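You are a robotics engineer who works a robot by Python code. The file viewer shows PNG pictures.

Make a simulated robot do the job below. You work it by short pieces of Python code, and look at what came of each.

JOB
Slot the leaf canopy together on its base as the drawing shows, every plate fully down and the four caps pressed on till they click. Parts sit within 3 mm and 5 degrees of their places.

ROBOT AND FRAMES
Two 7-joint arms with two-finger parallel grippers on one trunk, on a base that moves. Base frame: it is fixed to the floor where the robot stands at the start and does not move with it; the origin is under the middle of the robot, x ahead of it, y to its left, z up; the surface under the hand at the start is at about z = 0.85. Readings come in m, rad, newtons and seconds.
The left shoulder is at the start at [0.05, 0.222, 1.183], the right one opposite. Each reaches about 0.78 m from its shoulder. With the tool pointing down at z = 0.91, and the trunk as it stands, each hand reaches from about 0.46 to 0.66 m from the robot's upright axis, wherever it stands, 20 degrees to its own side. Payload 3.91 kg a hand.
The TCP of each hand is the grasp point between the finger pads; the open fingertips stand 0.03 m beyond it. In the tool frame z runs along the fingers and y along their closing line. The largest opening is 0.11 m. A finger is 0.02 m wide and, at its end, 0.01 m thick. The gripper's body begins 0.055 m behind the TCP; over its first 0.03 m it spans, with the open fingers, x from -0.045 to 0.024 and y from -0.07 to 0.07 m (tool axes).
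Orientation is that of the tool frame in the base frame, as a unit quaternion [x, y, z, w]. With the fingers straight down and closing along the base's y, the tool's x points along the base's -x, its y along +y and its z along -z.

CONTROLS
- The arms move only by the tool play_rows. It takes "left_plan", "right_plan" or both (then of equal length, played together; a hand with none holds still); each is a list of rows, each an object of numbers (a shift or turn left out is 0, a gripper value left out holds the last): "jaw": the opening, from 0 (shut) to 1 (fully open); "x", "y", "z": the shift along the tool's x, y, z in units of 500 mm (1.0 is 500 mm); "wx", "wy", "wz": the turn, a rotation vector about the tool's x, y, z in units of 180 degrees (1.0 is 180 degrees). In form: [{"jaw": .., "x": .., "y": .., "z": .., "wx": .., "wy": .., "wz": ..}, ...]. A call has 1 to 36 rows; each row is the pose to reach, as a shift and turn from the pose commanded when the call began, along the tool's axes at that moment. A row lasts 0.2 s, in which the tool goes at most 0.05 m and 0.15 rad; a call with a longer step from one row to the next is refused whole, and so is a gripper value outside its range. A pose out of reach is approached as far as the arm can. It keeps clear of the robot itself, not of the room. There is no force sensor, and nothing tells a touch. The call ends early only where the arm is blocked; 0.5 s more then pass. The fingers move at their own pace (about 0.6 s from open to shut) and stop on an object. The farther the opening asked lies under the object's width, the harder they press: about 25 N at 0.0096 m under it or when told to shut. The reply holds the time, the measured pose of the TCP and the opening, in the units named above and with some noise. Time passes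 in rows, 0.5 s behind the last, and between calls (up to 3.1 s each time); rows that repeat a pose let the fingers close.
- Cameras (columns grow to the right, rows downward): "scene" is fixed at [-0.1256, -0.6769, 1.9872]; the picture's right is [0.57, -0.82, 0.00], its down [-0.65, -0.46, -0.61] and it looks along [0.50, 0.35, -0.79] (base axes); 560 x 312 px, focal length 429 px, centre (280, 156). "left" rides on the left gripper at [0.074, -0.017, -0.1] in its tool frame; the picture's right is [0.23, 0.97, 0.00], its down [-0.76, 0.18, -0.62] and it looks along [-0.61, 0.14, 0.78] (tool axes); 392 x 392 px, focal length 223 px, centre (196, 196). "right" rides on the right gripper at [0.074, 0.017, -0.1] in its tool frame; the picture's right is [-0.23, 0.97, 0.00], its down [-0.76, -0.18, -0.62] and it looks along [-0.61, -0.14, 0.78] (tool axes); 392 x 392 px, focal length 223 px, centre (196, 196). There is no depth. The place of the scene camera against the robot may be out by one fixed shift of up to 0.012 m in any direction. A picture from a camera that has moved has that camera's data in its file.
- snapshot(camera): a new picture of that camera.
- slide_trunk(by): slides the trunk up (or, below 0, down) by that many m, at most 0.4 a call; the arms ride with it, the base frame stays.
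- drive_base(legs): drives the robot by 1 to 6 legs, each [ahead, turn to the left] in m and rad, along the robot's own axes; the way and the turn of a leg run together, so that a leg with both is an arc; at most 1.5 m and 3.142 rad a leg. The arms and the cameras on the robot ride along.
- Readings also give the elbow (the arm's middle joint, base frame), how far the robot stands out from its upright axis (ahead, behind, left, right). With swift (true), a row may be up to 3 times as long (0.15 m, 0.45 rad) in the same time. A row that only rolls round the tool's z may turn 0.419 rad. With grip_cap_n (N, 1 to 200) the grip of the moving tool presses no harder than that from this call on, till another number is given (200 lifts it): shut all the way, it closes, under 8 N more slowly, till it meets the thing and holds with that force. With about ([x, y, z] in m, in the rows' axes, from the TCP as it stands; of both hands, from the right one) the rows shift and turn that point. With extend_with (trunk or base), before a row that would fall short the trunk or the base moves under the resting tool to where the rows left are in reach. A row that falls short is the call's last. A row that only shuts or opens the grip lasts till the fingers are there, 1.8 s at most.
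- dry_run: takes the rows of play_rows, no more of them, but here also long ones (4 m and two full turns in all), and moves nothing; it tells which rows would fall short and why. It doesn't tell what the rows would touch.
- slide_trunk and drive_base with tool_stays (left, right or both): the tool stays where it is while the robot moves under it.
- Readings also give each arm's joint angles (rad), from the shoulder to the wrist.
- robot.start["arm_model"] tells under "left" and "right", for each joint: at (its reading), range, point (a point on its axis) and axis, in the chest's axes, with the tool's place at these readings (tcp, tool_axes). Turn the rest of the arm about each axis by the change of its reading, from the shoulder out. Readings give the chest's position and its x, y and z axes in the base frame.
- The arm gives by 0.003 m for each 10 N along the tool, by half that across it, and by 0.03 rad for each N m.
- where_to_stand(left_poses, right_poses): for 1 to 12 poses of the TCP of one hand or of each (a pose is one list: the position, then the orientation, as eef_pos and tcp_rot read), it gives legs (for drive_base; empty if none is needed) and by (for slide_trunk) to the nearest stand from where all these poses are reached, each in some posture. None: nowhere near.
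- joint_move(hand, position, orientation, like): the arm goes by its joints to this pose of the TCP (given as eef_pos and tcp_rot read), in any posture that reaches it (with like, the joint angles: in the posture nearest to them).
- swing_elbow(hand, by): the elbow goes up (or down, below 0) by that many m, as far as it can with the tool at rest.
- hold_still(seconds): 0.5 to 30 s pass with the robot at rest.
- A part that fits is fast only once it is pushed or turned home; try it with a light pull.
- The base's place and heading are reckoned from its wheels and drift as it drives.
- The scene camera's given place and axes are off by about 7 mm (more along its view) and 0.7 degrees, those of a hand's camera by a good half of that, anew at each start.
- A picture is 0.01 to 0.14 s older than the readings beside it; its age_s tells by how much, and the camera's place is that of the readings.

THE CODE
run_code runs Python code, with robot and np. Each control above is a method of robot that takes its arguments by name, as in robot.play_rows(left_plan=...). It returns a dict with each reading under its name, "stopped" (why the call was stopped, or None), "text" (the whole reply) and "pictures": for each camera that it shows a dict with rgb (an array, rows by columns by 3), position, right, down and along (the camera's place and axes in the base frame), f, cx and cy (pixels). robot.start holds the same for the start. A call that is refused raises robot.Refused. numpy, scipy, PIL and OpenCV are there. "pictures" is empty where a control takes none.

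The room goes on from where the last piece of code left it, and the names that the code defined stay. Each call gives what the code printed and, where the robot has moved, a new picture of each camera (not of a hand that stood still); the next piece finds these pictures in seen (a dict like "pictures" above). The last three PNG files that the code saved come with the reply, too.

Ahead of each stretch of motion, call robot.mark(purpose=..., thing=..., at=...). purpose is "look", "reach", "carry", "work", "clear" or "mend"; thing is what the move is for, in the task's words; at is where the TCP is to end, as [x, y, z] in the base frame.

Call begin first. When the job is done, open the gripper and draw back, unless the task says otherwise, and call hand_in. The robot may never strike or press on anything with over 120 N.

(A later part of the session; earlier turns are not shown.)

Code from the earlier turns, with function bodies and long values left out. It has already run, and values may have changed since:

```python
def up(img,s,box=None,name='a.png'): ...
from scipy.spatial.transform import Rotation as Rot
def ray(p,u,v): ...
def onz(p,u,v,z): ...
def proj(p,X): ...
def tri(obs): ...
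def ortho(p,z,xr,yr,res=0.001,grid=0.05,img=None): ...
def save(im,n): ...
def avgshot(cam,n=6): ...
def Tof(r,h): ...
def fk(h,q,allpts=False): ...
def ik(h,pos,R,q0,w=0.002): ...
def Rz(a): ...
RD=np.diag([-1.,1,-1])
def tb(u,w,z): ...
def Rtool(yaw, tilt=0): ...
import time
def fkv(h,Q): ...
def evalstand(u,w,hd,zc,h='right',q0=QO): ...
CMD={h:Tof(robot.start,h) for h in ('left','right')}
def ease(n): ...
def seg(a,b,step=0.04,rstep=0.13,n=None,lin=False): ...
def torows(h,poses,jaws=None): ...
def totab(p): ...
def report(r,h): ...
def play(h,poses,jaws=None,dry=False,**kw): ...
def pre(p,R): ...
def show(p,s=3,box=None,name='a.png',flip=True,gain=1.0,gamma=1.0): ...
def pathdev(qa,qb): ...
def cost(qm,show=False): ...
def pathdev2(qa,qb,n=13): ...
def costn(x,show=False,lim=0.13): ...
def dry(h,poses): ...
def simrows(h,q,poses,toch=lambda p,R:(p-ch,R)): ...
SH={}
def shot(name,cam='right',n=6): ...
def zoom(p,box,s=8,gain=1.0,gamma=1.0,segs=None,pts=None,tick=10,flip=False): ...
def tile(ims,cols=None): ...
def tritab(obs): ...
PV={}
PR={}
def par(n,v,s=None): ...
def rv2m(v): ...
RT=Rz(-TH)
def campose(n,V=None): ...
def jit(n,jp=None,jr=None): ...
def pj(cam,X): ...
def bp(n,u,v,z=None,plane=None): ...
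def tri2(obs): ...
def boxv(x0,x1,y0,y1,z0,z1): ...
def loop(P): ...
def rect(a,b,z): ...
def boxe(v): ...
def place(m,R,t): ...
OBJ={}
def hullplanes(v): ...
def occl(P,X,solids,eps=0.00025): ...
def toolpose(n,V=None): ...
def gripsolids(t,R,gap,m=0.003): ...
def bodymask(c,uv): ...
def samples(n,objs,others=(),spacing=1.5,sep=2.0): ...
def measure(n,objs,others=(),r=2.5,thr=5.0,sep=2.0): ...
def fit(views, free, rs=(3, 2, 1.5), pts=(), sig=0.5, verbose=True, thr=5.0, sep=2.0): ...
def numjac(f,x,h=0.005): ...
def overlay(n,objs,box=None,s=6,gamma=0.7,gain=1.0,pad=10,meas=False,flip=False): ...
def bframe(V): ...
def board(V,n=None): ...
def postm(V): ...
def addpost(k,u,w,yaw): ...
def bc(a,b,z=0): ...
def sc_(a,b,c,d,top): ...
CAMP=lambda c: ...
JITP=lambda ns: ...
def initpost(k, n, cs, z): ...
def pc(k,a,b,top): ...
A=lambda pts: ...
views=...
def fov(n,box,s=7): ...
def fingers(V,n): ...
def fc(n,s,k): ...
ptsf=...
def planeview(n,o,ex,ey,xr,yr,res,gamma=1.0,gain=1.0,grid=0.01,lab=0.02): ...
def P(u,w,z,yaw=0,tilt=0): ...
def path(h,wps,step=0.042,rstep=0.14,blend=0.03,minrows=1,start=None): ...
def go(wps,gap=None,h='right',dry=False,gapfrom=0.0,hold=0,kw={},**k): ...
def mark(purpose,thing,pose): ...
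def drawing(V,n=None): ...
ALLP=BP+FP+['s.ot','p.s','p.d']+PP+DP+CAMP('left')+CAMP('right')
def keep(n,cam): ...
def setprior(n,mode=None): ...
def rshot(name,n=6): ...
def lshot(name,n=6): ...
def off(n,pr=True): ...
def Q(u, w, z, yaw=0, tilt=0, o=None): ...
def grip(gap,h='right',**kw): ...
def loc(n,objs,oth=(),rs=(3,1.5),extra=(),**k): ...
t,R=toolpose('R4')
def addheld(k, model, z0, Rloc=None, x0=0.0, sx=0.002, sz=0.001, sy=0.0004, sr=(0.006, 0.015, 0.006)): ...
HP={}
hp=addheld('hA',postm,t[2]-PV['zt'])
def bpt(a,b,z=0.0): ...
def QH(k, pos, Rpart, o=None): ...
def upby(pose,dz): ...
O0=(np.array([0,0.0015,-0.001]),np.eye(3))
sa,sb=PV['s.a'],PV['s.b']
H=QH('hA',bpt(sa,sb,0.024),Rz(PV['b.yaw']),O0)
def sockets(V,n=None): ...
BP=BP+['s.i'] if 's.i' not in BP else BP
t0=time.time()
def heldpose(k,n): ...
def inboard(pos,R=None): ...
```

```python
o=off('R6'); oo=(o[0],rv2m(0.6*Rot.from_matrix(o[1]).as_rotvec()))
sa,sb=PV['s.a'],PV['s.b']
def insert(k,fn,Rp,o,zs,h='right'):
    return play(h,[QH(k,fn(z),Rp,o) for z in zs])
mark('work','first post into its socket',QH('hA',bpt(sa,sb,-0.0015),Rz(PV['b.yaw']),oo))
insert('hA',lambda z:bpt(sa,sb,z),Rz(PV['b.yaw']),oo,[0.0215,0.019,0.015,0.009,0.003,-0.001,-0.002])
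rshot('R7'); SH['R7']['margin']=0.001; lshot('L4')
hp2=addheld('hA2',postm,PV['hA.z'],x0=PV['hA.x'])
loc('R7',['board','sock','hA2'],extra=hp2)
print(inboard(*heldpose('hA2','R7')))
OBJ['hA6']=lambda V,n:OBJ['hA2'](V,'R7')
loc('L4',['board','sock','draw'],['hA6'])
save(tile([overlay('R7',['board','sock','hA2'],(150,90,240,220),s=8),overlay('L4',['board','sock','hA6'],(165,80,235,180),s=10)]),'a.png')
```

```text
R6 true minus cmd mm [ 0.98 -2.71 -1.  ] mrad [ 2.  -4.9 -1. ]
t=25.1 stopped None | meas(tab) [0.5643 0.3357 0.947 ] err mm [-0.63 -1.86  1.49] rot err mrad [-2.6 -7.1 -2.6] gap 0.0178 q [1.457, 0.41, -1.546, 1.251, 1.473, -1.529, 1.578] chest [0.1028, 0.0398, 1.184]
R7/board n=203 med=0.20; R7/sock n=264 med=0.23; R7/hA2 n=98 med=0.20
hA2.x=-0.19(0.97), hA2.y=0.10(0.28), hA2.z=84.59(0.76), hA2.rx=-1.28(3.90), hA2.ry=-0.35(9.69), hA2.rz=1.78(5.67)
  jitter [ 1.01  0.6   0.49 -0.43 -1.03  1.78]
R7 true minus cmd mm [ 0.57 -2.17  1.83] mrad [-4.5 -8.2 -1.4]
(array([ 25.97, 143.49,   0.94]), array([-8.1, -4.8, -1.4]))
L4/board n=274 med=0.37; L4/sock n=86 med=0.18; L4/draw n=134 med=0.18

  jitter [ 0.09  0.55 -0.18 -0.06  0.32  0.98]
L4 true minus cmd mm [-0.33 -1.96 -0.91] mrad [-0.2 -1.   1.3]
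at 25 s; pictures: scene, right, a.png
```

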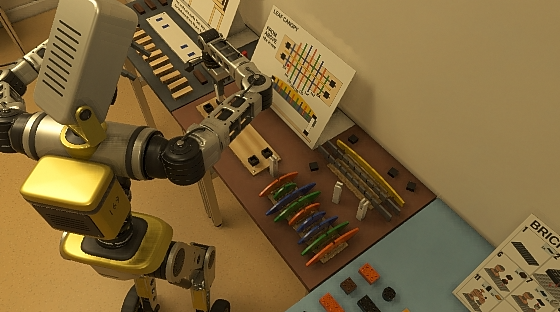

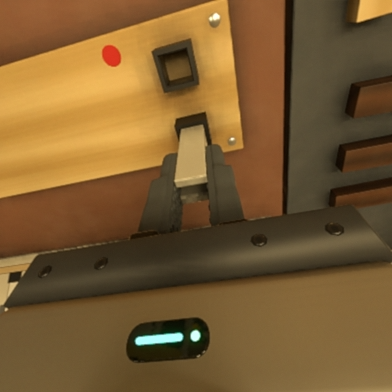

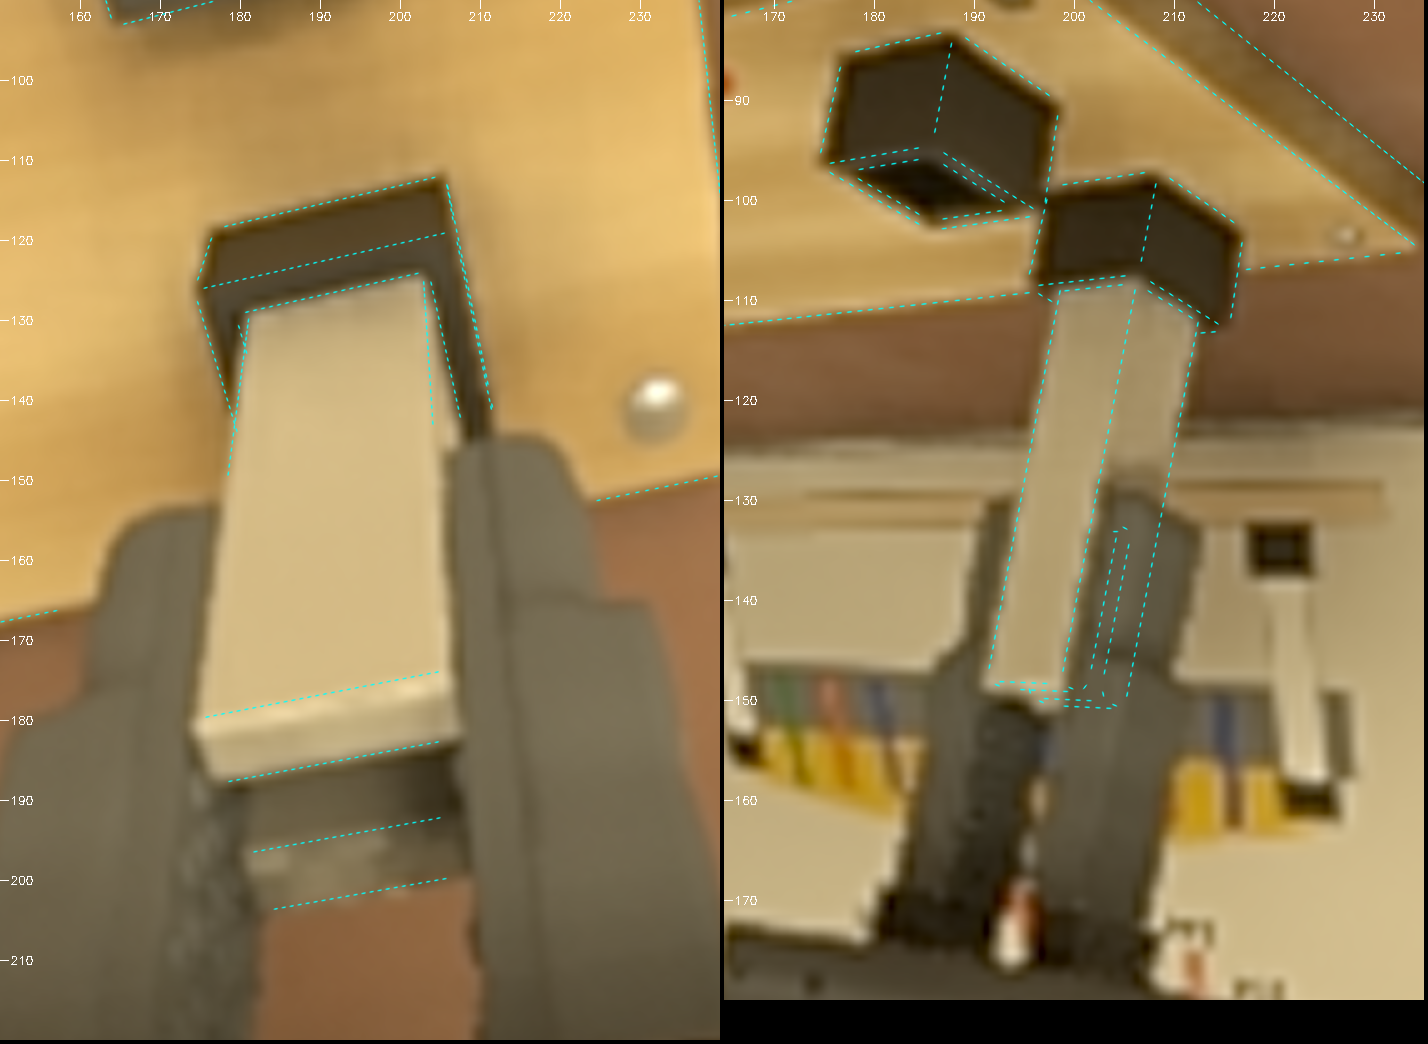

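```python
O0=(np.array([-0.0005,0.002,0.0]),rv2m([0,0.003,0]))
def seatpost(k,a,b):
    par(k+'.a',0,0.0005);par(k+'.b',0,0.0005);par(k+'.z',0.0,0.001);par(k+'.rx',0,0.015);par(k+'.ry',0,0.015);par(k+'.rz',0,0.03)
    def f(V,n=None):
        R,t=bframe(V); return place(postm(V),R@rv2m([V[k+'.rx'],V[k+'.ry'],V[k+'.rz']]),t+R@np.array([a*V['s.a']+V[k+'.a'],b*V['s.b']+V[k+'.b'],V[k+'.z']]))
    OBJ[k]=f; return [k+'.'+s for s in ('a','b','z','rx','ry','rz')]
SP=seatpost('qFL',1,1)
def release_go(gap,lift,wps,gap2=None,**k):
    # open in place (while easing off the press), rise, and go on
    c=CMD['right']; first=[upby(c,0.001),upby(c,0.002)]
    ps=path('right',[upby(c,lift)]+list(wps),start=first[-1],**k); tg=path.tags
    jaws=[gap/0.11]*2+[(gap if (t<1 or gap2 is None) else gap2)/0.11 for t in tg]
    return play('right',first+ps,jaws)
G=Q(PV['pB.u'],PV['pB.w'],0.935,PV['pB.yaw'],o=O0)
mark('clear','first post',upby(CMD['right'],0.055))
grip(0.04)
mark('reach','second post',G)
go([upby(CMD['right'],0.06),upby(G,0.065),G],blend=0.02)
rshot('R8'); lshot('L5')
o=loc('R8',['board','sock','pB'])
t,R=toolpose('R8'); print('post foot in tool',R.T@(np.array([PV['pB.u'],PV['pB.w'],PV['zt']])-t)*1000)
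loc('L5',['board','sock','draw','qFL'],extra=SP)
save(tile([overlay('R8',['board','sock','pB'],(120,60,330,220),s=5),overlay('L5',['board','sock','qFL'],(165,80,235,180),s=8)]),'a.png')
```

```text
t=25.8 stopped None | meas(tab) [0.5648 0.3367 0.9457] err mm [-0.14 -0.85  0.19] rot err mrad [-1.  -4.8 -0.6] gap 0.0396 q [1.456, 0.412, -1.545, 1.253, 1.477, -1.524, 1.576] chest [0.1029, 0.0403, 1.1839]
t=28.8 stopped None | meas(tab) [ 0.5404 -0.0219  0.9341] err mm [ 0.24 -1.42 -0.9 ] rot err mrad [-1.2  2.9  3.2] gap 0.0396 q [1.328, 1.681, -1.58, 2.276, 1.431, -1.365, 1.274] chest [0.1028, 0.0412, 1.1837]
R8/board n=74 med=0.10; R8/sock n=329 med=0.30; R8/pB n=177 med=0.24

  jitter [-0.21  1.41  0.62  0.63 -0.07 -0.46]
R8 true minus cmd mm [ 0.21 -0.62  0.07] mrad [0.4 2.6 3. ]
post foot in tool [-0.6738 -1.4518 83.906 ]
L5/board n=273 med=0.37; L5/sock n=85 med=0.20; L5/draw n=156 med=0.15; L5/qFL n=74 med=0.17
qFL.a=-0.01(0.45), qFL.b=-0.04(0.44), qFL.z=0.49(0.93), qFL.rx=1.77(11.56), qFL.ry=1.06(12.17), qFL.rz=-7.99(27.64)
  jitter [ 0.23  0.62 -0.37 -0.18 -0.13  0.75]
L5 true minus cmd mm [-0.33 -1.48 -1.2 ] mrad [-0.5 -1.6  1.1]
at 29 s; pictures: scene, right, a.png
```

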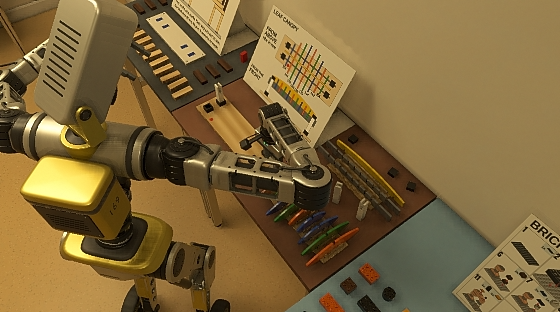

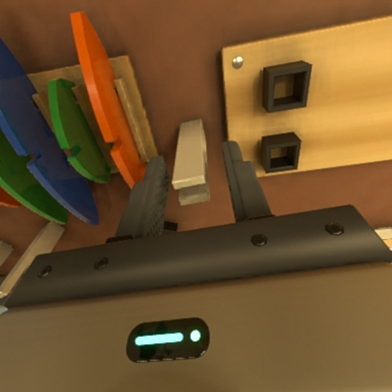

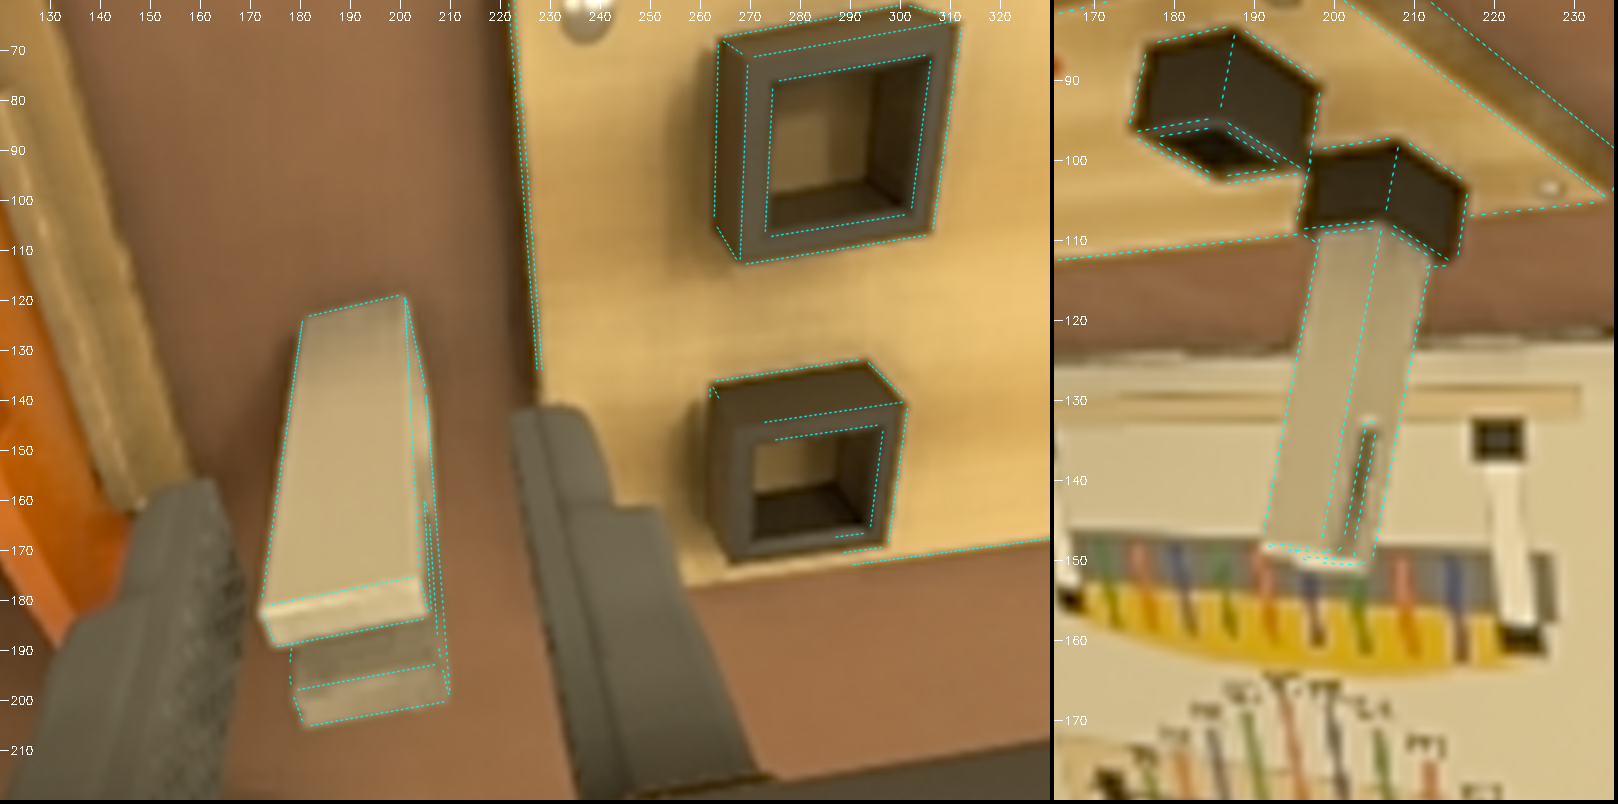

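```python
def board(V,n=None):
    v=boxv(-V['b.a'],V['b.a'],-V['b.b'],V['b.b'],-V['b.h'],0); return place((loop(v[4:]),[v]),*bframe(V))
OBJ['board']=board
PR['b.h']=(0.0121,0.0003); PV['zt']-=0.0012; PV['b.h']+=0.0012; PV['p.h']+=0.0012
PV['hA.z']+=0.0012;PV['hA2.z']+=0.0012; PR['hA.z']=(PV['hA.z'],0.002);PR['hA2.z']=(PV['hA2.z'],0.002)
views['R7']=(['board','sock'],['hA2']); views['R8']=(['board','sock','pB'],[]); views.pop('L3',0);views.pop('L4',0);views.pop('L2',0)
views['L5']=(['board','sock','draw','qFL'],[])
ptsf=[a for a in ptsf]
t0=time.time()
fit(views,ALLP+['s.i']+hp+SP+JITP(views),rs=(1.5,1.2),pts=A(ptsf)); print(time.time()-t0)
for n in views: print(n,np.round([PV[k]*1000 for k in JITP([n])],2))
for n in ('R3','R4','R5','R6','R7','R8'): off(n)
def pickpost(k,n):
    t,R=toolpose(n); d=R.T@(np.array([PV[k+'.u'],PV[k+'.w'],PV['zt']])-t); print('foot in tool',d*1000,'yaw diff',PV[k+'.yaw']-np.arctan2(-R[1,0],-R[0,0]))
    return d,t,R
d,t,R=pickpost('pB','R8')
```

```text
R0/board n=26 med=0.36; R0/sock n=16 med=0.12; R0/pC n=78 med=0.11; R0/pD n=44 med=0.21; R1/board n=60 med=0.09; R1/pB n=71 med=0.14; R1/pC n=77 med=0.13; R1/pD n=12 med=0.11; R1/draw n=149 med=0.08; R2/board n=169 med=0.07; R2/sock n=111 med=0.15; R2/pA n=101 med=0.23; R2/draw n=520 med=0.15; L0/board n=206 med=0.13; L0/sock n=89 med=0.12; L0/pA n=31 med=0.15; L0/pB n=22 med=0.06; L1/board n=349 med=0.14; L1/sock n=176 med=0.11; L1/pA n=51 med=0.20; L1/pB n=74 med=0.24; L1/draw n=381 med=0.15; R3/board n=205 med=0.13; R3/sock n=56 med=0.29; R3/pA n=98 med=0.21; R3/draw n=456 med=0.11; R4/board n=210 med=0.08; R4/pA n=167 med=0.24; R4/draw n=265 med=0.17; R6/board n=332 med=0.11; R6/sock n=261 med=0.12; R6/hA n=116 med=0.23; R5/board n=208 med=0.10; R5/hA n=120 med=0.20; R5/draw n=332 med=0.15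; R7/board n=325 med=0.15; R7/sock n=190 med=0.17; R8/board n=259 med=0.19; R8/sock n=322 med=0.18; R8/pB n=177 med=0.17; L5/board n=164 med=0.28; L5/sock n=84 med=0.19; L5/draw n=153 med=0.14; L5/qFL n=75 med=0.17
zt=850.04(0.69), b.u=538.92(0.43), b.w=191.39(0.33), b.yaw=-7.85(1.18), b.a=54.74(0.11), b.b=184.24(0.27), b.h=11.80(0.25), s.a=25.91(0.07), s.b=143.55(0.21), s.o=12.84(0.07), s.h=18.32(0.17), f.x=9.39(0.16), f.z=28.31(0.79), f.y=0.25(0.27), s.ot=13.20(0.05), p.s=1.87(0.07), p.d=30.04(0.58), p.a=9.08(0.07), p.b=9.11(0.05), p.h=88.57(0.32), pA.u=664.57(0.48), pA.w=172.81(0.35), pA.yaw=671.82(10.00), pB.u=540.99(0.50), pB.w=-22.44(0.39), pB.yaw=71.64(8.70), pC.u=634.86(0.72), pC.w=-213.43(0.56), pC.yaw=490.39(22.55), pD.u=653.87(0.98), pD.w=-289.27(0.77), pD.yaw=1006.51(49.06), d.u=709.23(0.52), d.w=148.23(0.36), d.z=874.05(0.71), d.yaw=-7.54(1.53), d.t=526.31(2.39), d.p=22.31(0.04), d.hw=3.00(0.04), d.y0=45.53(0.19), d.y1=82.69(0.21), d.g0=42.26(0.17), d.g1=64.47(0.18), d.sx=114.77(0.20), d.sw=10.50(0.10), d.sh=13.99(0.20), d.xl=251.54(0.49), d.xr=167.54(0.35), d.yc=178.91(0.35), d.sc=20.75(0.19), d.cw=9.59(0.13), left.px=-3.02(0.35), left.py=-3.48(0.54), left.pz=-6.92(0.70), left.rx=-1.77(1.45), left.ry=-1.60(1.65), left.rz=-4.02(1.28), right.px=1.06(0.25), right.py=1.96(0.50), right.pz=-5.57(0.66), right.rx=-2.48(1.42), right.ry=1.51(1.15), right.rz=0.54(1.01), s.i=10.02(0.06), hA.x=-0.70(0.51), hA.y=0.06(0.24), hA.z=85.73(1.00), hA.rx=-2.98(4.50), hA.ry=-1.89(4.19), hA.rz=1.16(5.38), qFL.a=0.01(0.45), qFL.b=-0.02(0.45), qFL.z=0.47(0.78), qFL.rx=2.20(11.46), qFL.ry=0.17(12.06), qFL.rz=-8.36(27.58)
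79.55433464050293
R0 [ 0.17  0.06  0.35  0.61 -0.37 -0.35]
R1 [ 0.36 -0.42 -0.72 -0.04  0.09 -1.22]
R2 [ 1.11  1.09  0.44 -0.57  0.46 -0.26]
L0 [-0.29 -0.98  0.12 -0.73  0.3  -0.86]
L1 [ 0.56 -0.15 -1.1   0.08  0.57  0.73]
R3 [0.33 0.68 0.36 0.71 0.57 0.  ]
R4 [-0.23  0.82  0.55 -0.16  0.31  0.21]
R6 [ 0.06 -0.1   0.4  -0.48 -0.4  -0.23]
R5 [-0.73  0.09  0.63  0.17  0.55  0.14]
R7 [ 0.83  0.74  0.21 -0.24 -1.01  1.59]
R8 [-0.28  1.31  0.41  0.74  0.18 -0.26]
L5 [ 0.23  0.75 -0.33 -0.11  0.12  0.92]
R3 true minus cmd mm [ 0.21 -1.94 -0.64] mrad [-0.4 -4.3  1.4]
R4 true minus cmd mm [ 0.6  -1.89  0.51] mrad [0.5 2.6 5.7]
R5 true minus cmd mm [ 0.51 -1.99  0.39] mrad [0.2 0.7 0.5]
R6 true minus cmd mm [ 0.76 -2.66 -1.16] mrad [ 2.1 -4.8 -1. ]
R7 true minus cmd mm [ 0.4  -2.03  1.54] mrad [-4.3 -8.2 -1.6]
R8 true minus cmd mm [ 0.14 -0.73 -0.14] mrad [0.5 2.9 3.2]
foot in tool [-1.0896 -1.3304 84.8167] yaw diff 0.00952597192223155
at 29 s; pictures: none, as the robot has not moved
```

```python
def toolshift(dx=0,dy=0,dz=0,yaw=0):
    c=CMD['right']; return (c[0]+c[1]@np.array([dx,dy,dz]),Rz(yaw)@c[1])
def close_at(pose,gapmid):
    return play('right',[pose,pose],[gapmid/0.11,0.0])
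def postcarry(k,hk,d,a,b,name,lift=0.065):
    global hp
    hp=addheld(hk,postm,d[2],x0=d[0],sx=0.001,sz=0.0006)
    H=QH(hk,bpt(a*PV['s.a'],b*PV['s.b'],0.024),Rz(PV['b.yaw']),O0)
    mark('carry',name,upby(H,-0.024))
    z=max(CMD['right'][0][2]+lift,H[0][2]+0.014)
    go([upby(CMD['right'],z-CMD['right'][0][2]),upby(H,z-H[0][2]),H],blend=0.02)
def posthover(n,hk,a,b,oth=()):
    rshot(n); SH[n]['margin']=0.001
    o=loc(n,['board','sock',hk],oth,extra=hp)
    print('foot in board',inboard(*heldpose(hk,n)),'target',a*PV['s.a']*1000,b*PV['s.b']*1000)
    save(overlay(n,['board','sock',hk]+list(oth),(120,40,270,220),s=6),'a.png'); return o
r=close_at(toolshift(dy=d[1]),0.026)
postcarry('pB','hB',d,-1,1,'second post to the near left socket',lift=0.05)
o=posthover('R9','hB',-1,1,['qFL'])
```

```text
t=29.5 stopped None | meas(tab) [ 0.5428 -0.0221  0.9336] err mm [ 2.56 -0.31 -1.4 ] rot err mrad [-1.2  2.9  0.9] gap 0.0177 q [1.326, 1.681, -1.58, 2.272, 1.433, -1.365, 1.271] chest [0.1028, 0.0412, 1.1837]
t=32.4 stopped None | meas(tab) [0.5127 0.3348 0.9715] err mm [ 0.12 -2.39  0.84] rot err mrad [ 4.  -2.3  5.2] gap 0.0177 q [1.51, 0.422, -1.548, 1.452, 1.517, -1.559, 1.758] chest [0.1032, 0.0413, 1.1817]
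R9/board n=273 med=0.09; R9/sock n=84 med=0.08; R9/hB n=101 med=0.17
hB.x=-1.33(0.31), hB.y=0.01(0.23), hB.z=84.93(0.53), hB.rx=1.30(4.89), hB.ry=-11.86(3.26), hB.rz=1.99(5.63)
  jitter [ 0.01  0.69  0.93 -0.08 -0.42  0.42]
R9 true minus cmd mm [ 0.23 -2.18  1.79] mrad [ 3.3 -2.   5.7]
foot in board (array([-26.03, 143.66,  25.68]), array([  2. , -10.9,   3.7])) target -25.908951079459502 143.55081965092583
at 32 s; pictures: scene, right, a.png
```

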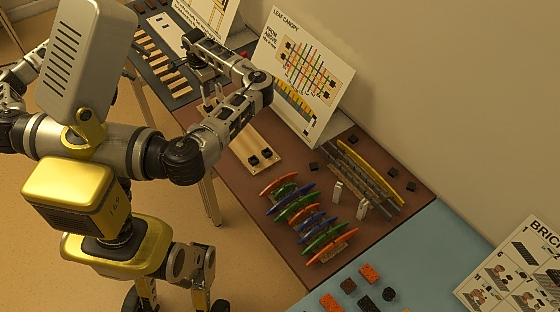

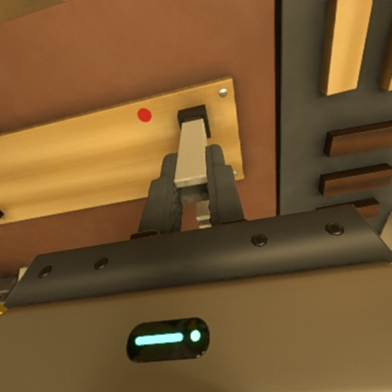

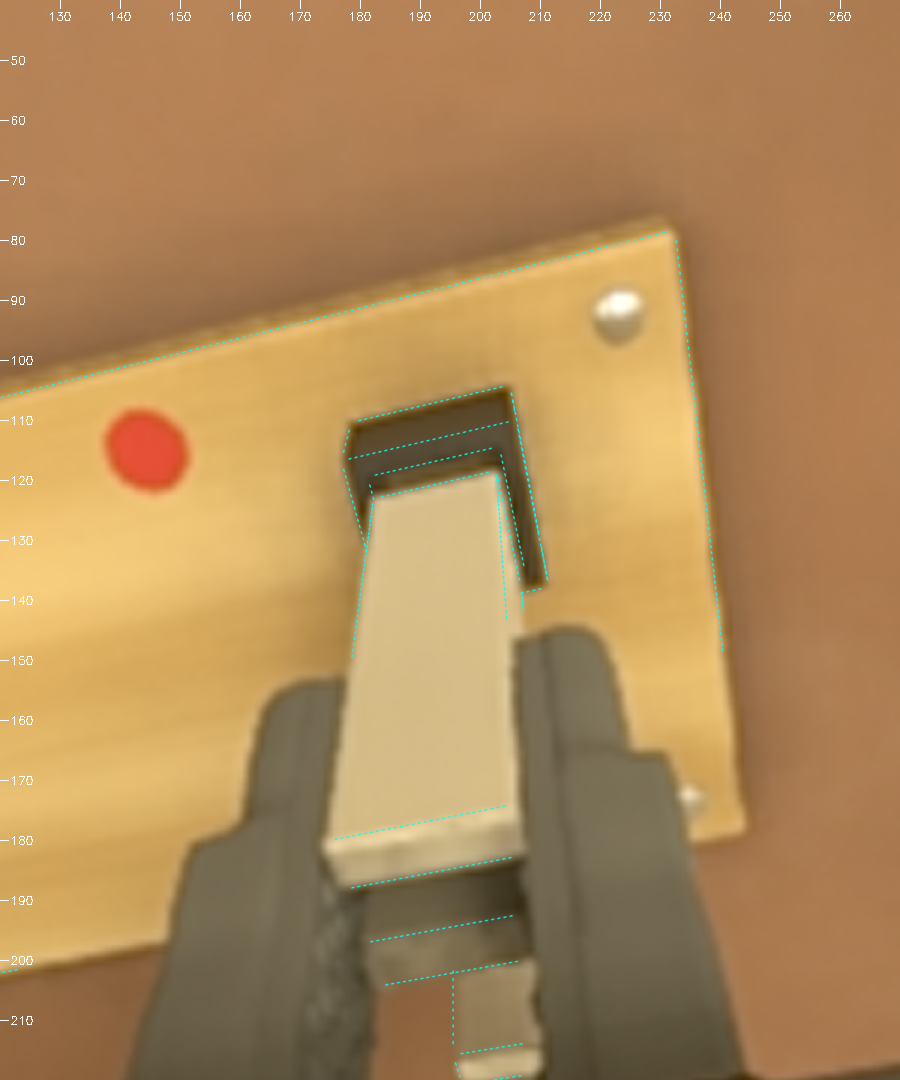

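```python
def postinsert(n,hk,a,b,o,name):
    Rb=Rz(PV['b.yaw']); Rn=heldpose(hk,n)[1]
    Rp=rv2m(0.4*Rot.from_matrix(Rn@Rb.T).as_rotvec())@Rb
    oo=(o[0]*np.array([1,1,0.5]),o[1])
    fn=lambda z:bpt(a*PV['s.a'],b*PV['s.b'],z)
    mark('work',name,QH(hk,fn(0),Rp,oo))
    return insert(hk,fn,Rp,oo,[0.0215,0.018,0.012,0.005,0.0,-0.002])
def postcheck(n,hk,oth=()):
    rshot(n); SH[n]['margin']=0.001
    hp2=addheld(hk+'2',postm,PV[hk+'.z'],x0=PV[hk+'.x'],sx=0.001)
    loc(n,['board','sock',hk+'2'],oth,extra=hp2); views[n]=(['board','sock'],[hk+'2']+list(oth))
    print('foot in board',inboard(*heldpose(hk+'2',n)))
    save(overlay(n,['board','sock',hk+'2']+list(oth),(120,60,270,220),s=6),'a.png')
postinsert('R9','hB',-1,1,o,'second post into its socket')
postcheck('R10','hB',['qFL'])
```

```text
t=33.8 stopped None | meas(tab) [0.5142 0.3347 0.9453] err mm [ 0.97 -2.48  1.42] rot err mrad [-0.2 -1.6 -0.8] gap 0.0177 q [1.463, 0.415, -1.564, 1.429, 1.485, -1.52, 1.751] chest [0.1029, 0.0411, 1.1818]
R10/board n=268 med=0.11; R10/sock n=85 med=0.14; R10/hB2 n=75 med=0.19
hB2.x=-1.16(0.74), hB2.y=0.03(0.28), hB2.z=85.06(0.72), hB2.rx=0.22(5.10), hB2.ry=-7.95(8.40), hB2.rz=0.84(5.77)
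  jitter [-0.16  0.4   1.32 -0.77 -0.83  1.2 ]
R10 true minus cmd mm [ 0.54 -1.88  2.35] mrad [ 0.6 -2.4 -0.6]
foot in board (array([-25.73, 143.65,  -0.68]), array([-0.8, -0.9, -3.6]))
at 34 s; pictures: scene, right, a.png
```

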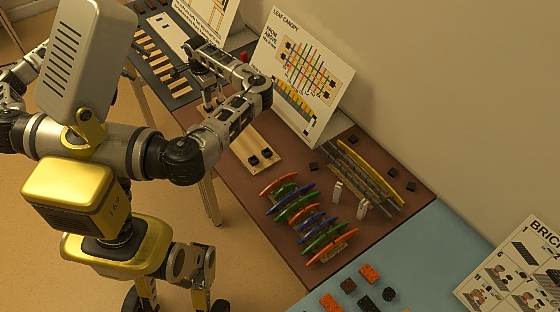

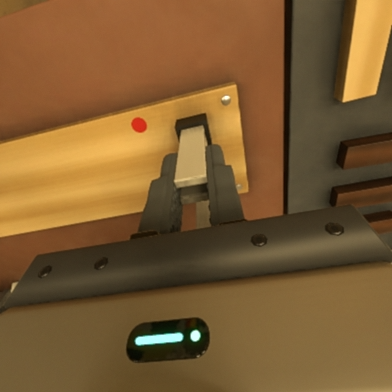

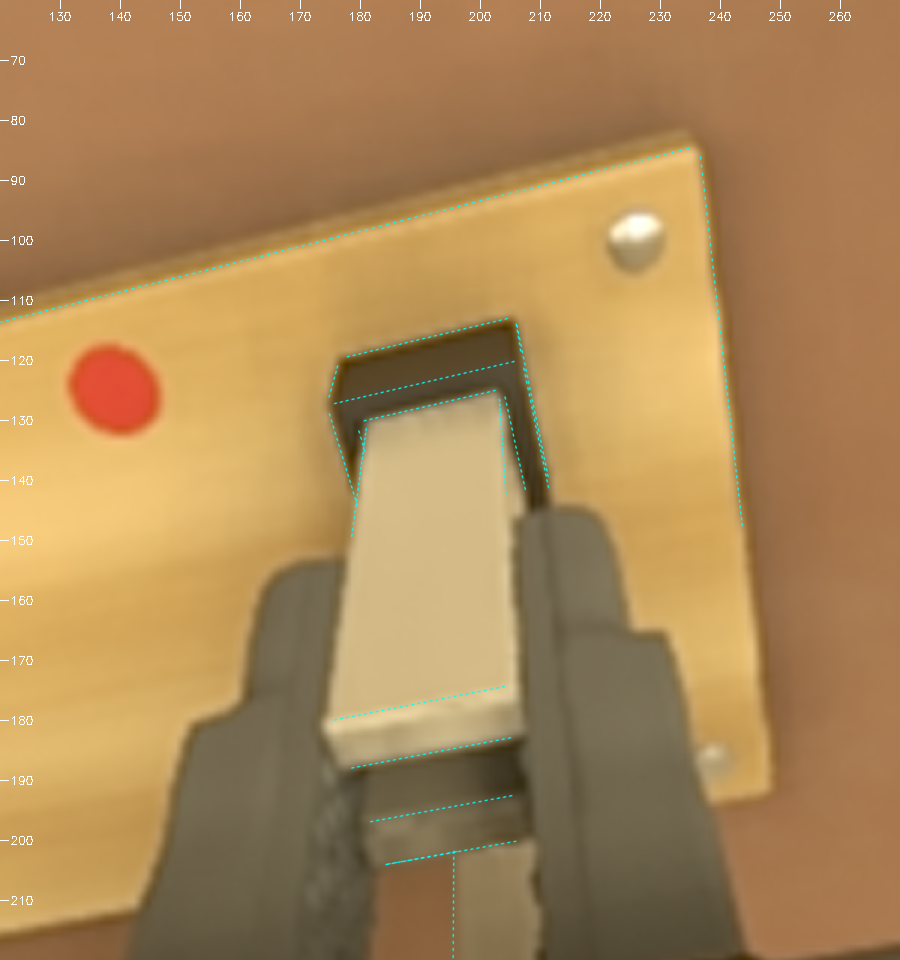

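```python
seatpost('qNL',-1,1);seatpost('qFR',1,-1);seatpost('qNR',-1,-1)
O1_=(np.array([-0.0003,0.001,0.0]),np.eye(3))
def postreach(k,n,prev,name,objs=()):
    G=Q(PV[k+'.u'],PV[k+'.w'],0.935,PV[k+'.yaw'],o=O1_)
    mark('clear',prev,upby(CMD['right'],0.055)); grip(0.04)
    mark('reach',name,G)
    go([upby(CMD['right'],0.06),upby(G,0.07),G],blend=0.025)
    rshot(n)
    ex_=[k+'.u',k+'.w',k+'.yaw']
    for a in ex_: PR[a]=(PV[a],0.0015 if a[-1]!='w' or a.endswith('.w') else 0.05)
    PR[k+'.yaw']=(PV[k+'.yaw'],0.06)
    loc(n,[k]+list(objs),extra=ex_,rs=(4,2,1.3))
    save(overlay(n,[k]+list(objs),(0,0,392,250),s=4),'a.png')
    return pickpost(k,n)
d,t,R=postreach('pC','R11','second post','third post',['pD'])
```

```text
t=34.4 stopped None | meas(tab) [0.5137 0.3358 0.9446] err mm [ 0.44 -1.29  0.72] rot err mrad [-2.2 -2.  -0.8] gap 0.04 q [1.461, 0.412, -1.564, 1.429, 1.485, -1.518, 1.754] chest [0.1032, 0.0413, 1.1816]
t=38.5 stopped None | meas(tab) [ 0.6351 -0.2131  0.9368] err mm [ 0.55 -0.63  1.8 ] rot err mrad [ 4.2 -4.7 -3.4] gap 0.04 q [1.475, 1.976, -1.705, 1.775, 1.564, -1.34, 0.037] chest [0.1027, 0.0417, 1.1845]
R11/pC n=175 med=0.22; R11/pD n=79 med=0.35
pC.u=635.07(0.36), pC.w=-215.74(0.35), pC.yaw=480.46(11.58)
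  jitter [-0.82 -0.34  1.26 -0.33  0.46 -0.19]
R11 true minus cmd mm [-0.13 -1.49  2.66] mrad [ 2.3 -1.6 -3.6]
foot in tool [ 0.5128 -2.0219 87.6171] yaw diff -0.006358104409429632
at 38 s; pictures: scene, right, a.png
```

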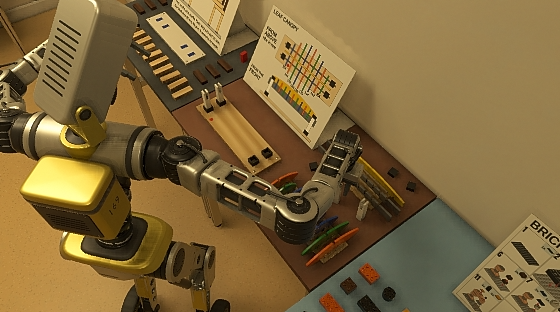

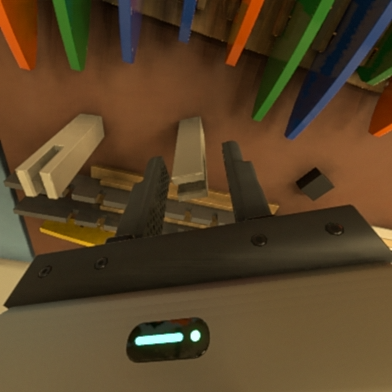

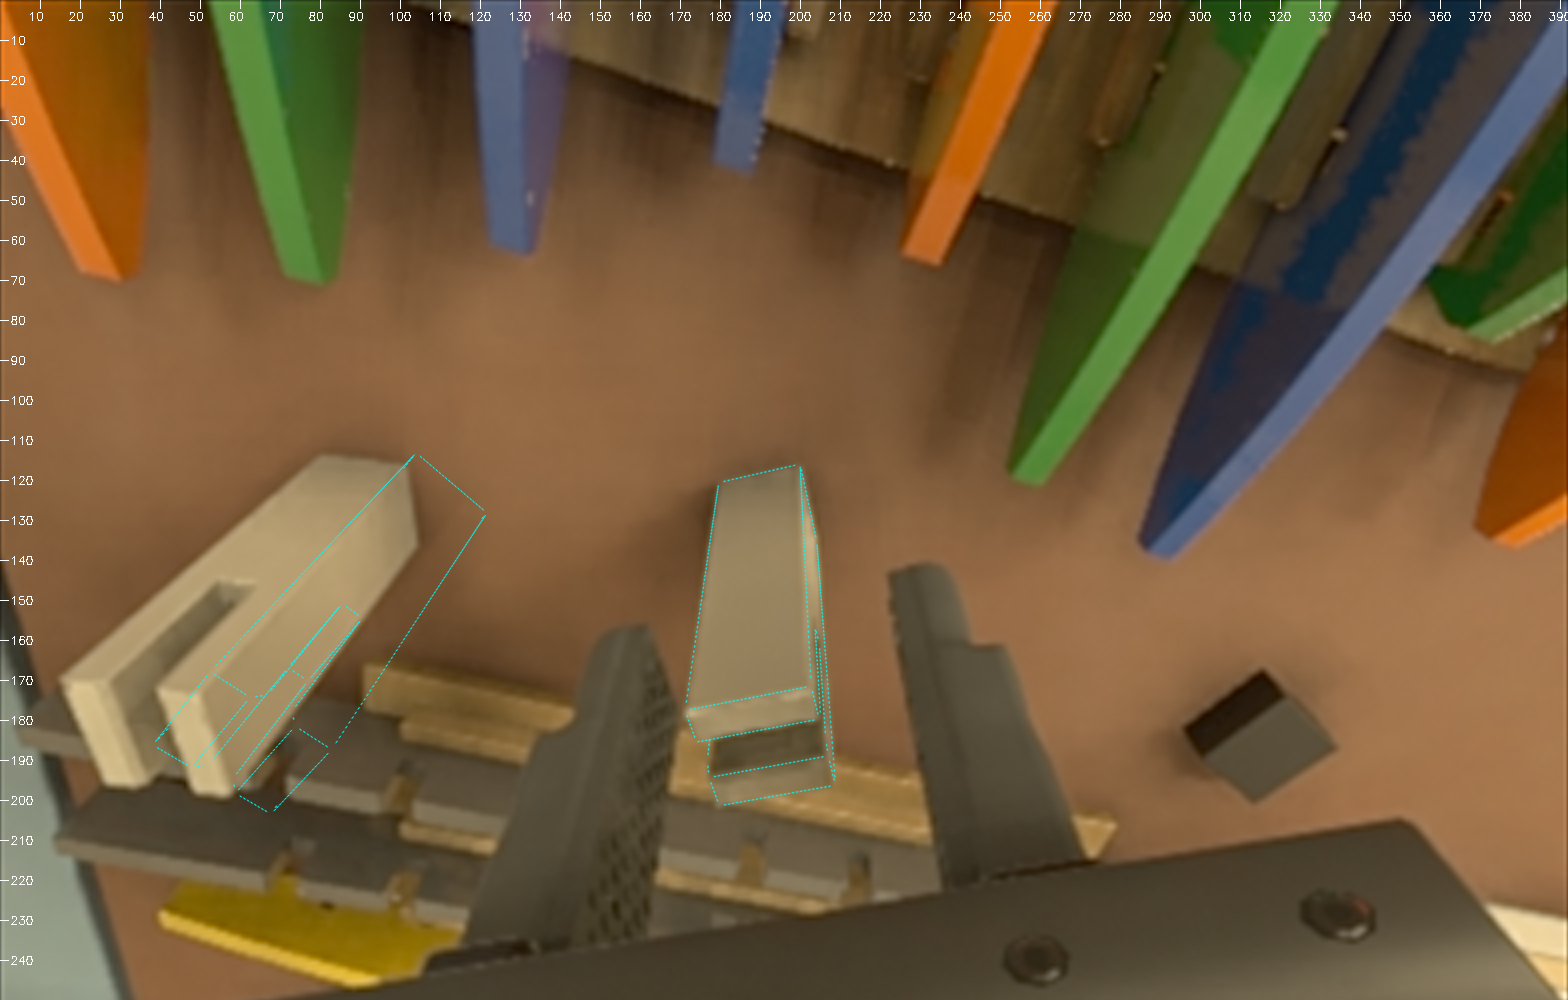

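```python
initpost('pD','R11',[(104.5,136),(101.5,116),(80,113.7)],PV['zt'])
PV['pD.yaw']=PV['pD.yaw']%np.pi; PR['pD.yaw']=(PV['pD.yaw'],0.3)
jit('R11',0.0009,0.0015)
PR['pC.u']=(PV['pC.u'],0.01);PR['pC.w']=(PV['pC.w'],0.01)
vv={n:(['pC','pD'],[]) for n in ('R11',)}; vv.update({n:views[n] for n in ('R0','R1')})
fit(vv,[k+a for k in ('pC','pD') for a in ('.u','.w','.yaw')]+JITP(vv),rs=(3,2,1.3)); off('R11')
d,t,R=pickpost('pC','R11')
save(tile([overlay('R11',['pC','pD'],(0,100,220,220),s=5),overlay('R1',['pC','pD'],s=6)]),'a.png')
```

```text
pD [ 0.6547 -0.3018  0.85  ] -81.885638025803 0.01834483280129248 0.018004429141275473
R11/pC n=176 med=0.32; R11/pD n=302 med=0.24; R0/board n=26 med=0.36; R0/sock n=18 med=0.11; R0/pC n=78 med=0.14; R0/pD n=60 med=0.09; R1/board n=60 med=0.10; R1/pB n=71 med=0.15; R1/pC n=81 med=0.13; R1/pD n=74 med=0.18; R1/draw n=149 med=0.08
pC.u=634.89(0.33), pC.w=-213.57(0.31), pC.yaw=479.49(10.65), pD.u=655.19(0.36), pD.w=-299.09(0.37), pD.yaw=1693.41(11.11)
R11 true minus cmd mm [0.29 0.52 1.71] mrad [ 3.9 -2.1 -2.9]
foot in tool [ 1.0671 -1.6959 86.6645] yaw diff -0.008024146369824459
at 38 s; pictures: a.png
```

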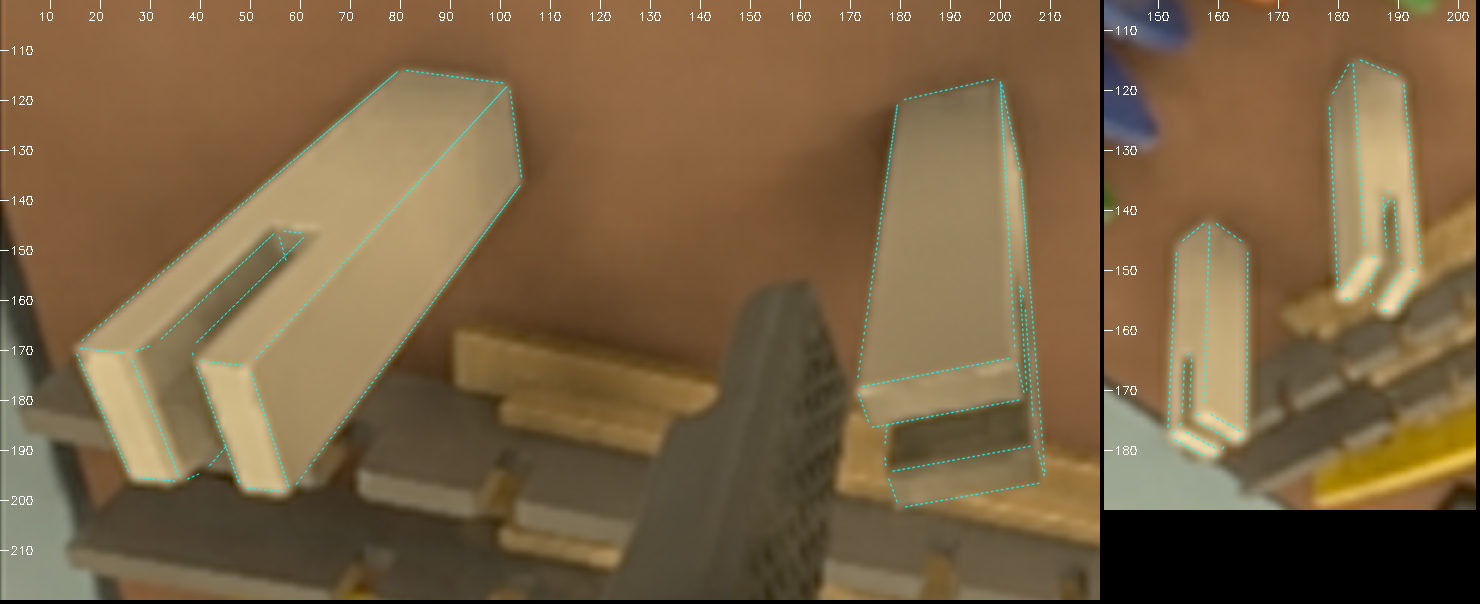

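```python
PV['p.s']=0.0026;PR['p.s']=(0.0026,0.0003);PV['p.c']=0.001
r=close_at(toolshift(dy=d[1]),0.026)
O0=(np.array([-0.0004,0.0014,-0.0005]),rv2m([0,0.002,0]))
postcarry('pC','hC',d,1,-1,'third post to the far right socket',lift=0.075)
o=posthover('R12','hC',1,-1,['qFL','qNL'])
```

```text
t=39.1 stopped None | meas(tab) [ 0.6369 -0.2153  0.9354] err mm [ 1.49 -1.39  0.4 ] rot err mrad [ 0.8 -1.8  4.6] gap 0.0174 q [1.475, 1.972, -1.705, 1.765, 1.566, -1.342, 0.021] chest [0.1028, 0.0417, 1.1845]
t=41.8 stopped None | meas(tab) [0.5637 0.0472 0.9736] err mm [-0.68 -1.87  1.59] rot err mrad [ 4.  -1.3  2.9] gap 0.0174 q [1.414, 1.419, -1.484, 2.143, 1.517, -1.524, 1.454] chest [0.1028, 0.042, 1.1855]
R12/board n=293 med=0.10; R12/sock n=235 med=0.15; R12/hC n=99 med=0.25
hC.x=1.07(0.71), hC.y=0.04(0.23), hC.z=86.85(0.54), hC.rx=1.21(4.74), hC.ry=1.19(8.04), hC.rz=0.83(5.66)
  jitter [-0.    1.57  0.36  1.35 -0.65  0.03]
R12 true minus cmd mm [-1.11  0.1   1.05] mrad [5.4 0.  4.2]
foot in board (array([  24.21, -141.56,   24.37]), array([4.1, 3.2, 3.3])) target 25.908951079459502 -143.55081965092583
at 42 s; pictures: scene, right, a.png
```

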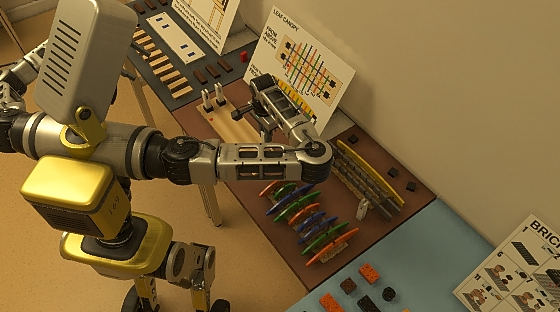

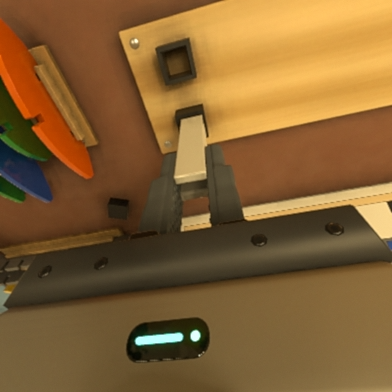

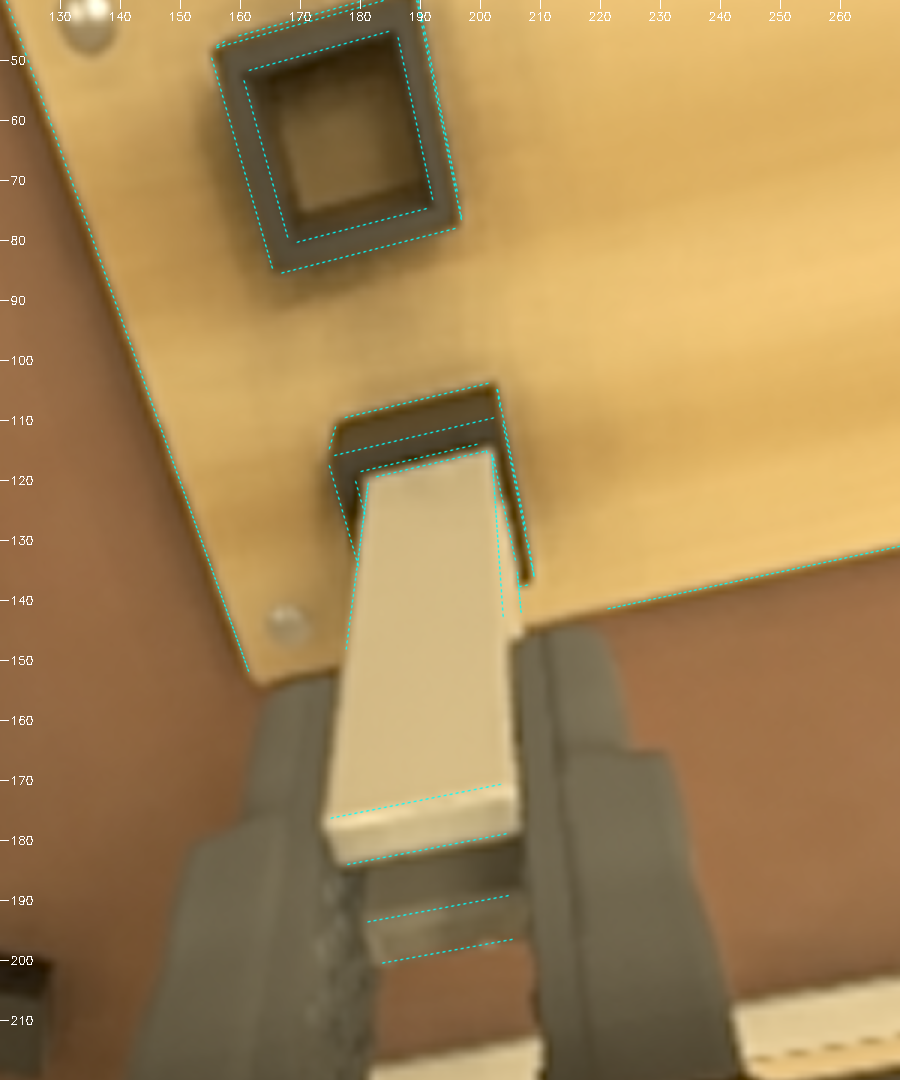

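```python
postinsert('R12','hC',1,-1,o,'third post into its socket')
postcheck('R13','hC',['qFL','qNL'])
```

```text
t=43.2 stopped None | meas(tab) [0.5664 0.0456 0.9476] err mm [ 0.48 -1.69  1.44] rot err mrad [ 4.8 -1.7  0.9] gap 0.0174 q [1.36, 1.417, -1.513, 2.126, 1.464, -1.457, 1.449] chest [0.1023, 0.0422, 1.1856]
R13/board n=295 med=0.16; R13/sock n=283 med=0.17; R13/hC2 n=82 med=0.24
hC2.x=1.06(0.74), hC2.y=0.03(0.27), hC2.z=87.08(0.77), hC2.rx=0.55(5.16), hC2.ry=2.41(8.68), hC2.rz=0.27(5.79)
  jitter [-0.89  1.22  0.92  1.15 -0.48 -0.06]
R13 true minus cmd mm [-0.35 -0.19  2.64] mrad [6.  0.1 1.5]
foot in board (array([  26.68, -143.78,   -0.12]), array([ 3. ,  2.6, -0.7]))
at 43 s; pictures: scene, right, a.png
```

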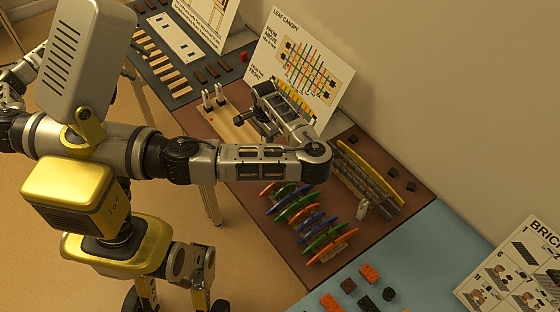

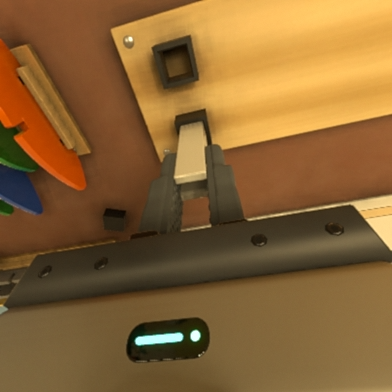

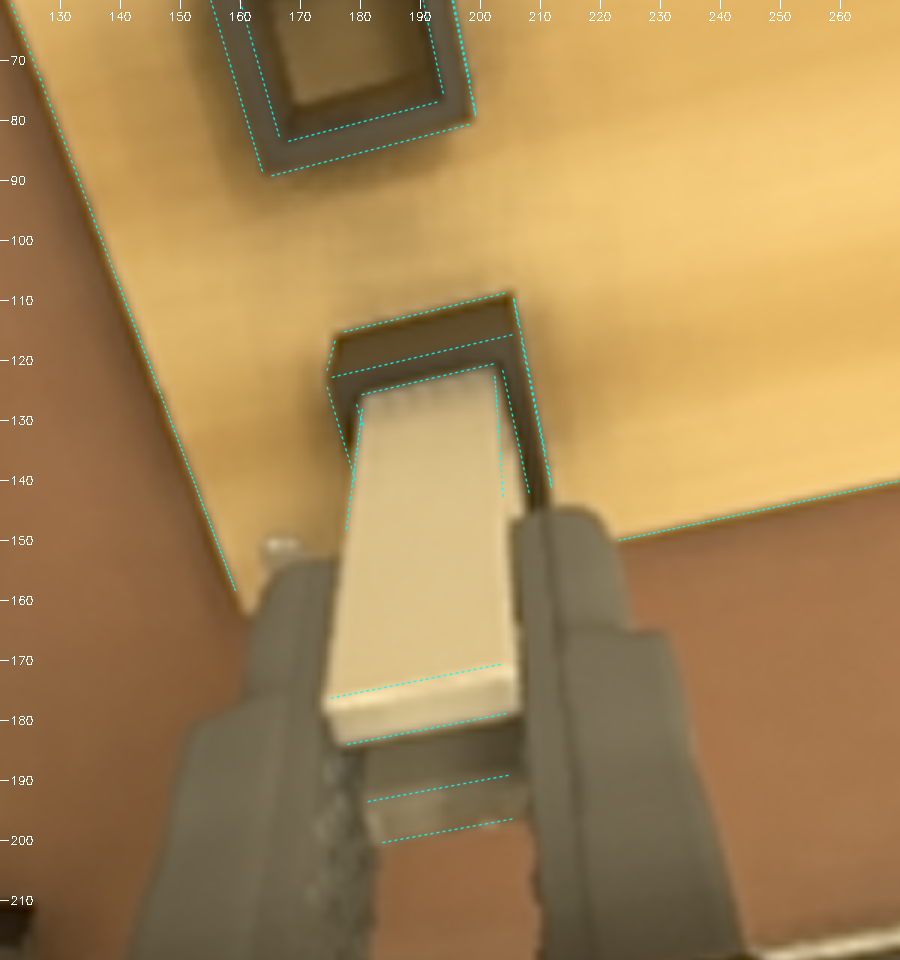

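```python
O1_=(np.array([0.0,0.0,-0.001]),np.eye(3))
G=Q(PV['pD.u'],PV['pD.w'],0.935,PV['pD.yaw']-np.pi/2,o=O1_)
mark('clear','third post',upby(CMD['right'],0.055)); grip(0.04)
mark('reach','fourth post',G)
go([upby(CMD['right'],0.06),upby(G,0.07)],blend=0.025,gap=0.05,gapfrom=1.0)
rshot('R14',10); lshot('L6')
loc('R14',['pD'],rs=(4,2,1.3))
save(overlay('R14',['pD'],(0,0,392,250),s=4),'a.png')
save(planeview('R11',[0.72,0,0],[0,-1,0],[0,0,1],(0.05,0.37),(0.84,0.92),0.00022,gamma=0.6),'b.png')
save(zoom(SH['L6'],(80,70,240,175),8,gamma=0.7,flip=True),'c.png')
```

```text
t=44.1 stopped None | meas(tab) [0.5659 0.0464 0.9456] err mm [-0.04 -0.81 -0.56] rot err mrad [ 4.8 -1.7  0.9] gap 0.0396 q [1.354, 1.415, -1.515, 2.124, 1.459, -1.452, 1.449] chest [0.1028, 0.0419, 1.1855]
t=47.0 stopped None | meas(tab) [ 0.6564 -0.2997  1.0025] err mm [ 1.25 -0.59 -1.5 ] rot err mrad [-1.  -4.4 -0.2] gap 0.05 q [1.552, 2.014, -1.545, 1.497, 1.578, -1.576, 0.086] chest [0.1038, 0.0415, 1.1873]
R14/pD n=131 med=0.18

  jitter [ 0.09  1.78 -0.26  0.97 -0.4   0.42]
R14 true minus cmd mm [ 1.81  0.9  -1.56] mrad [ 1.1 -4.2  1.4]
at 47 s; pictures: scene, right, a.png, b.png, c.png
```

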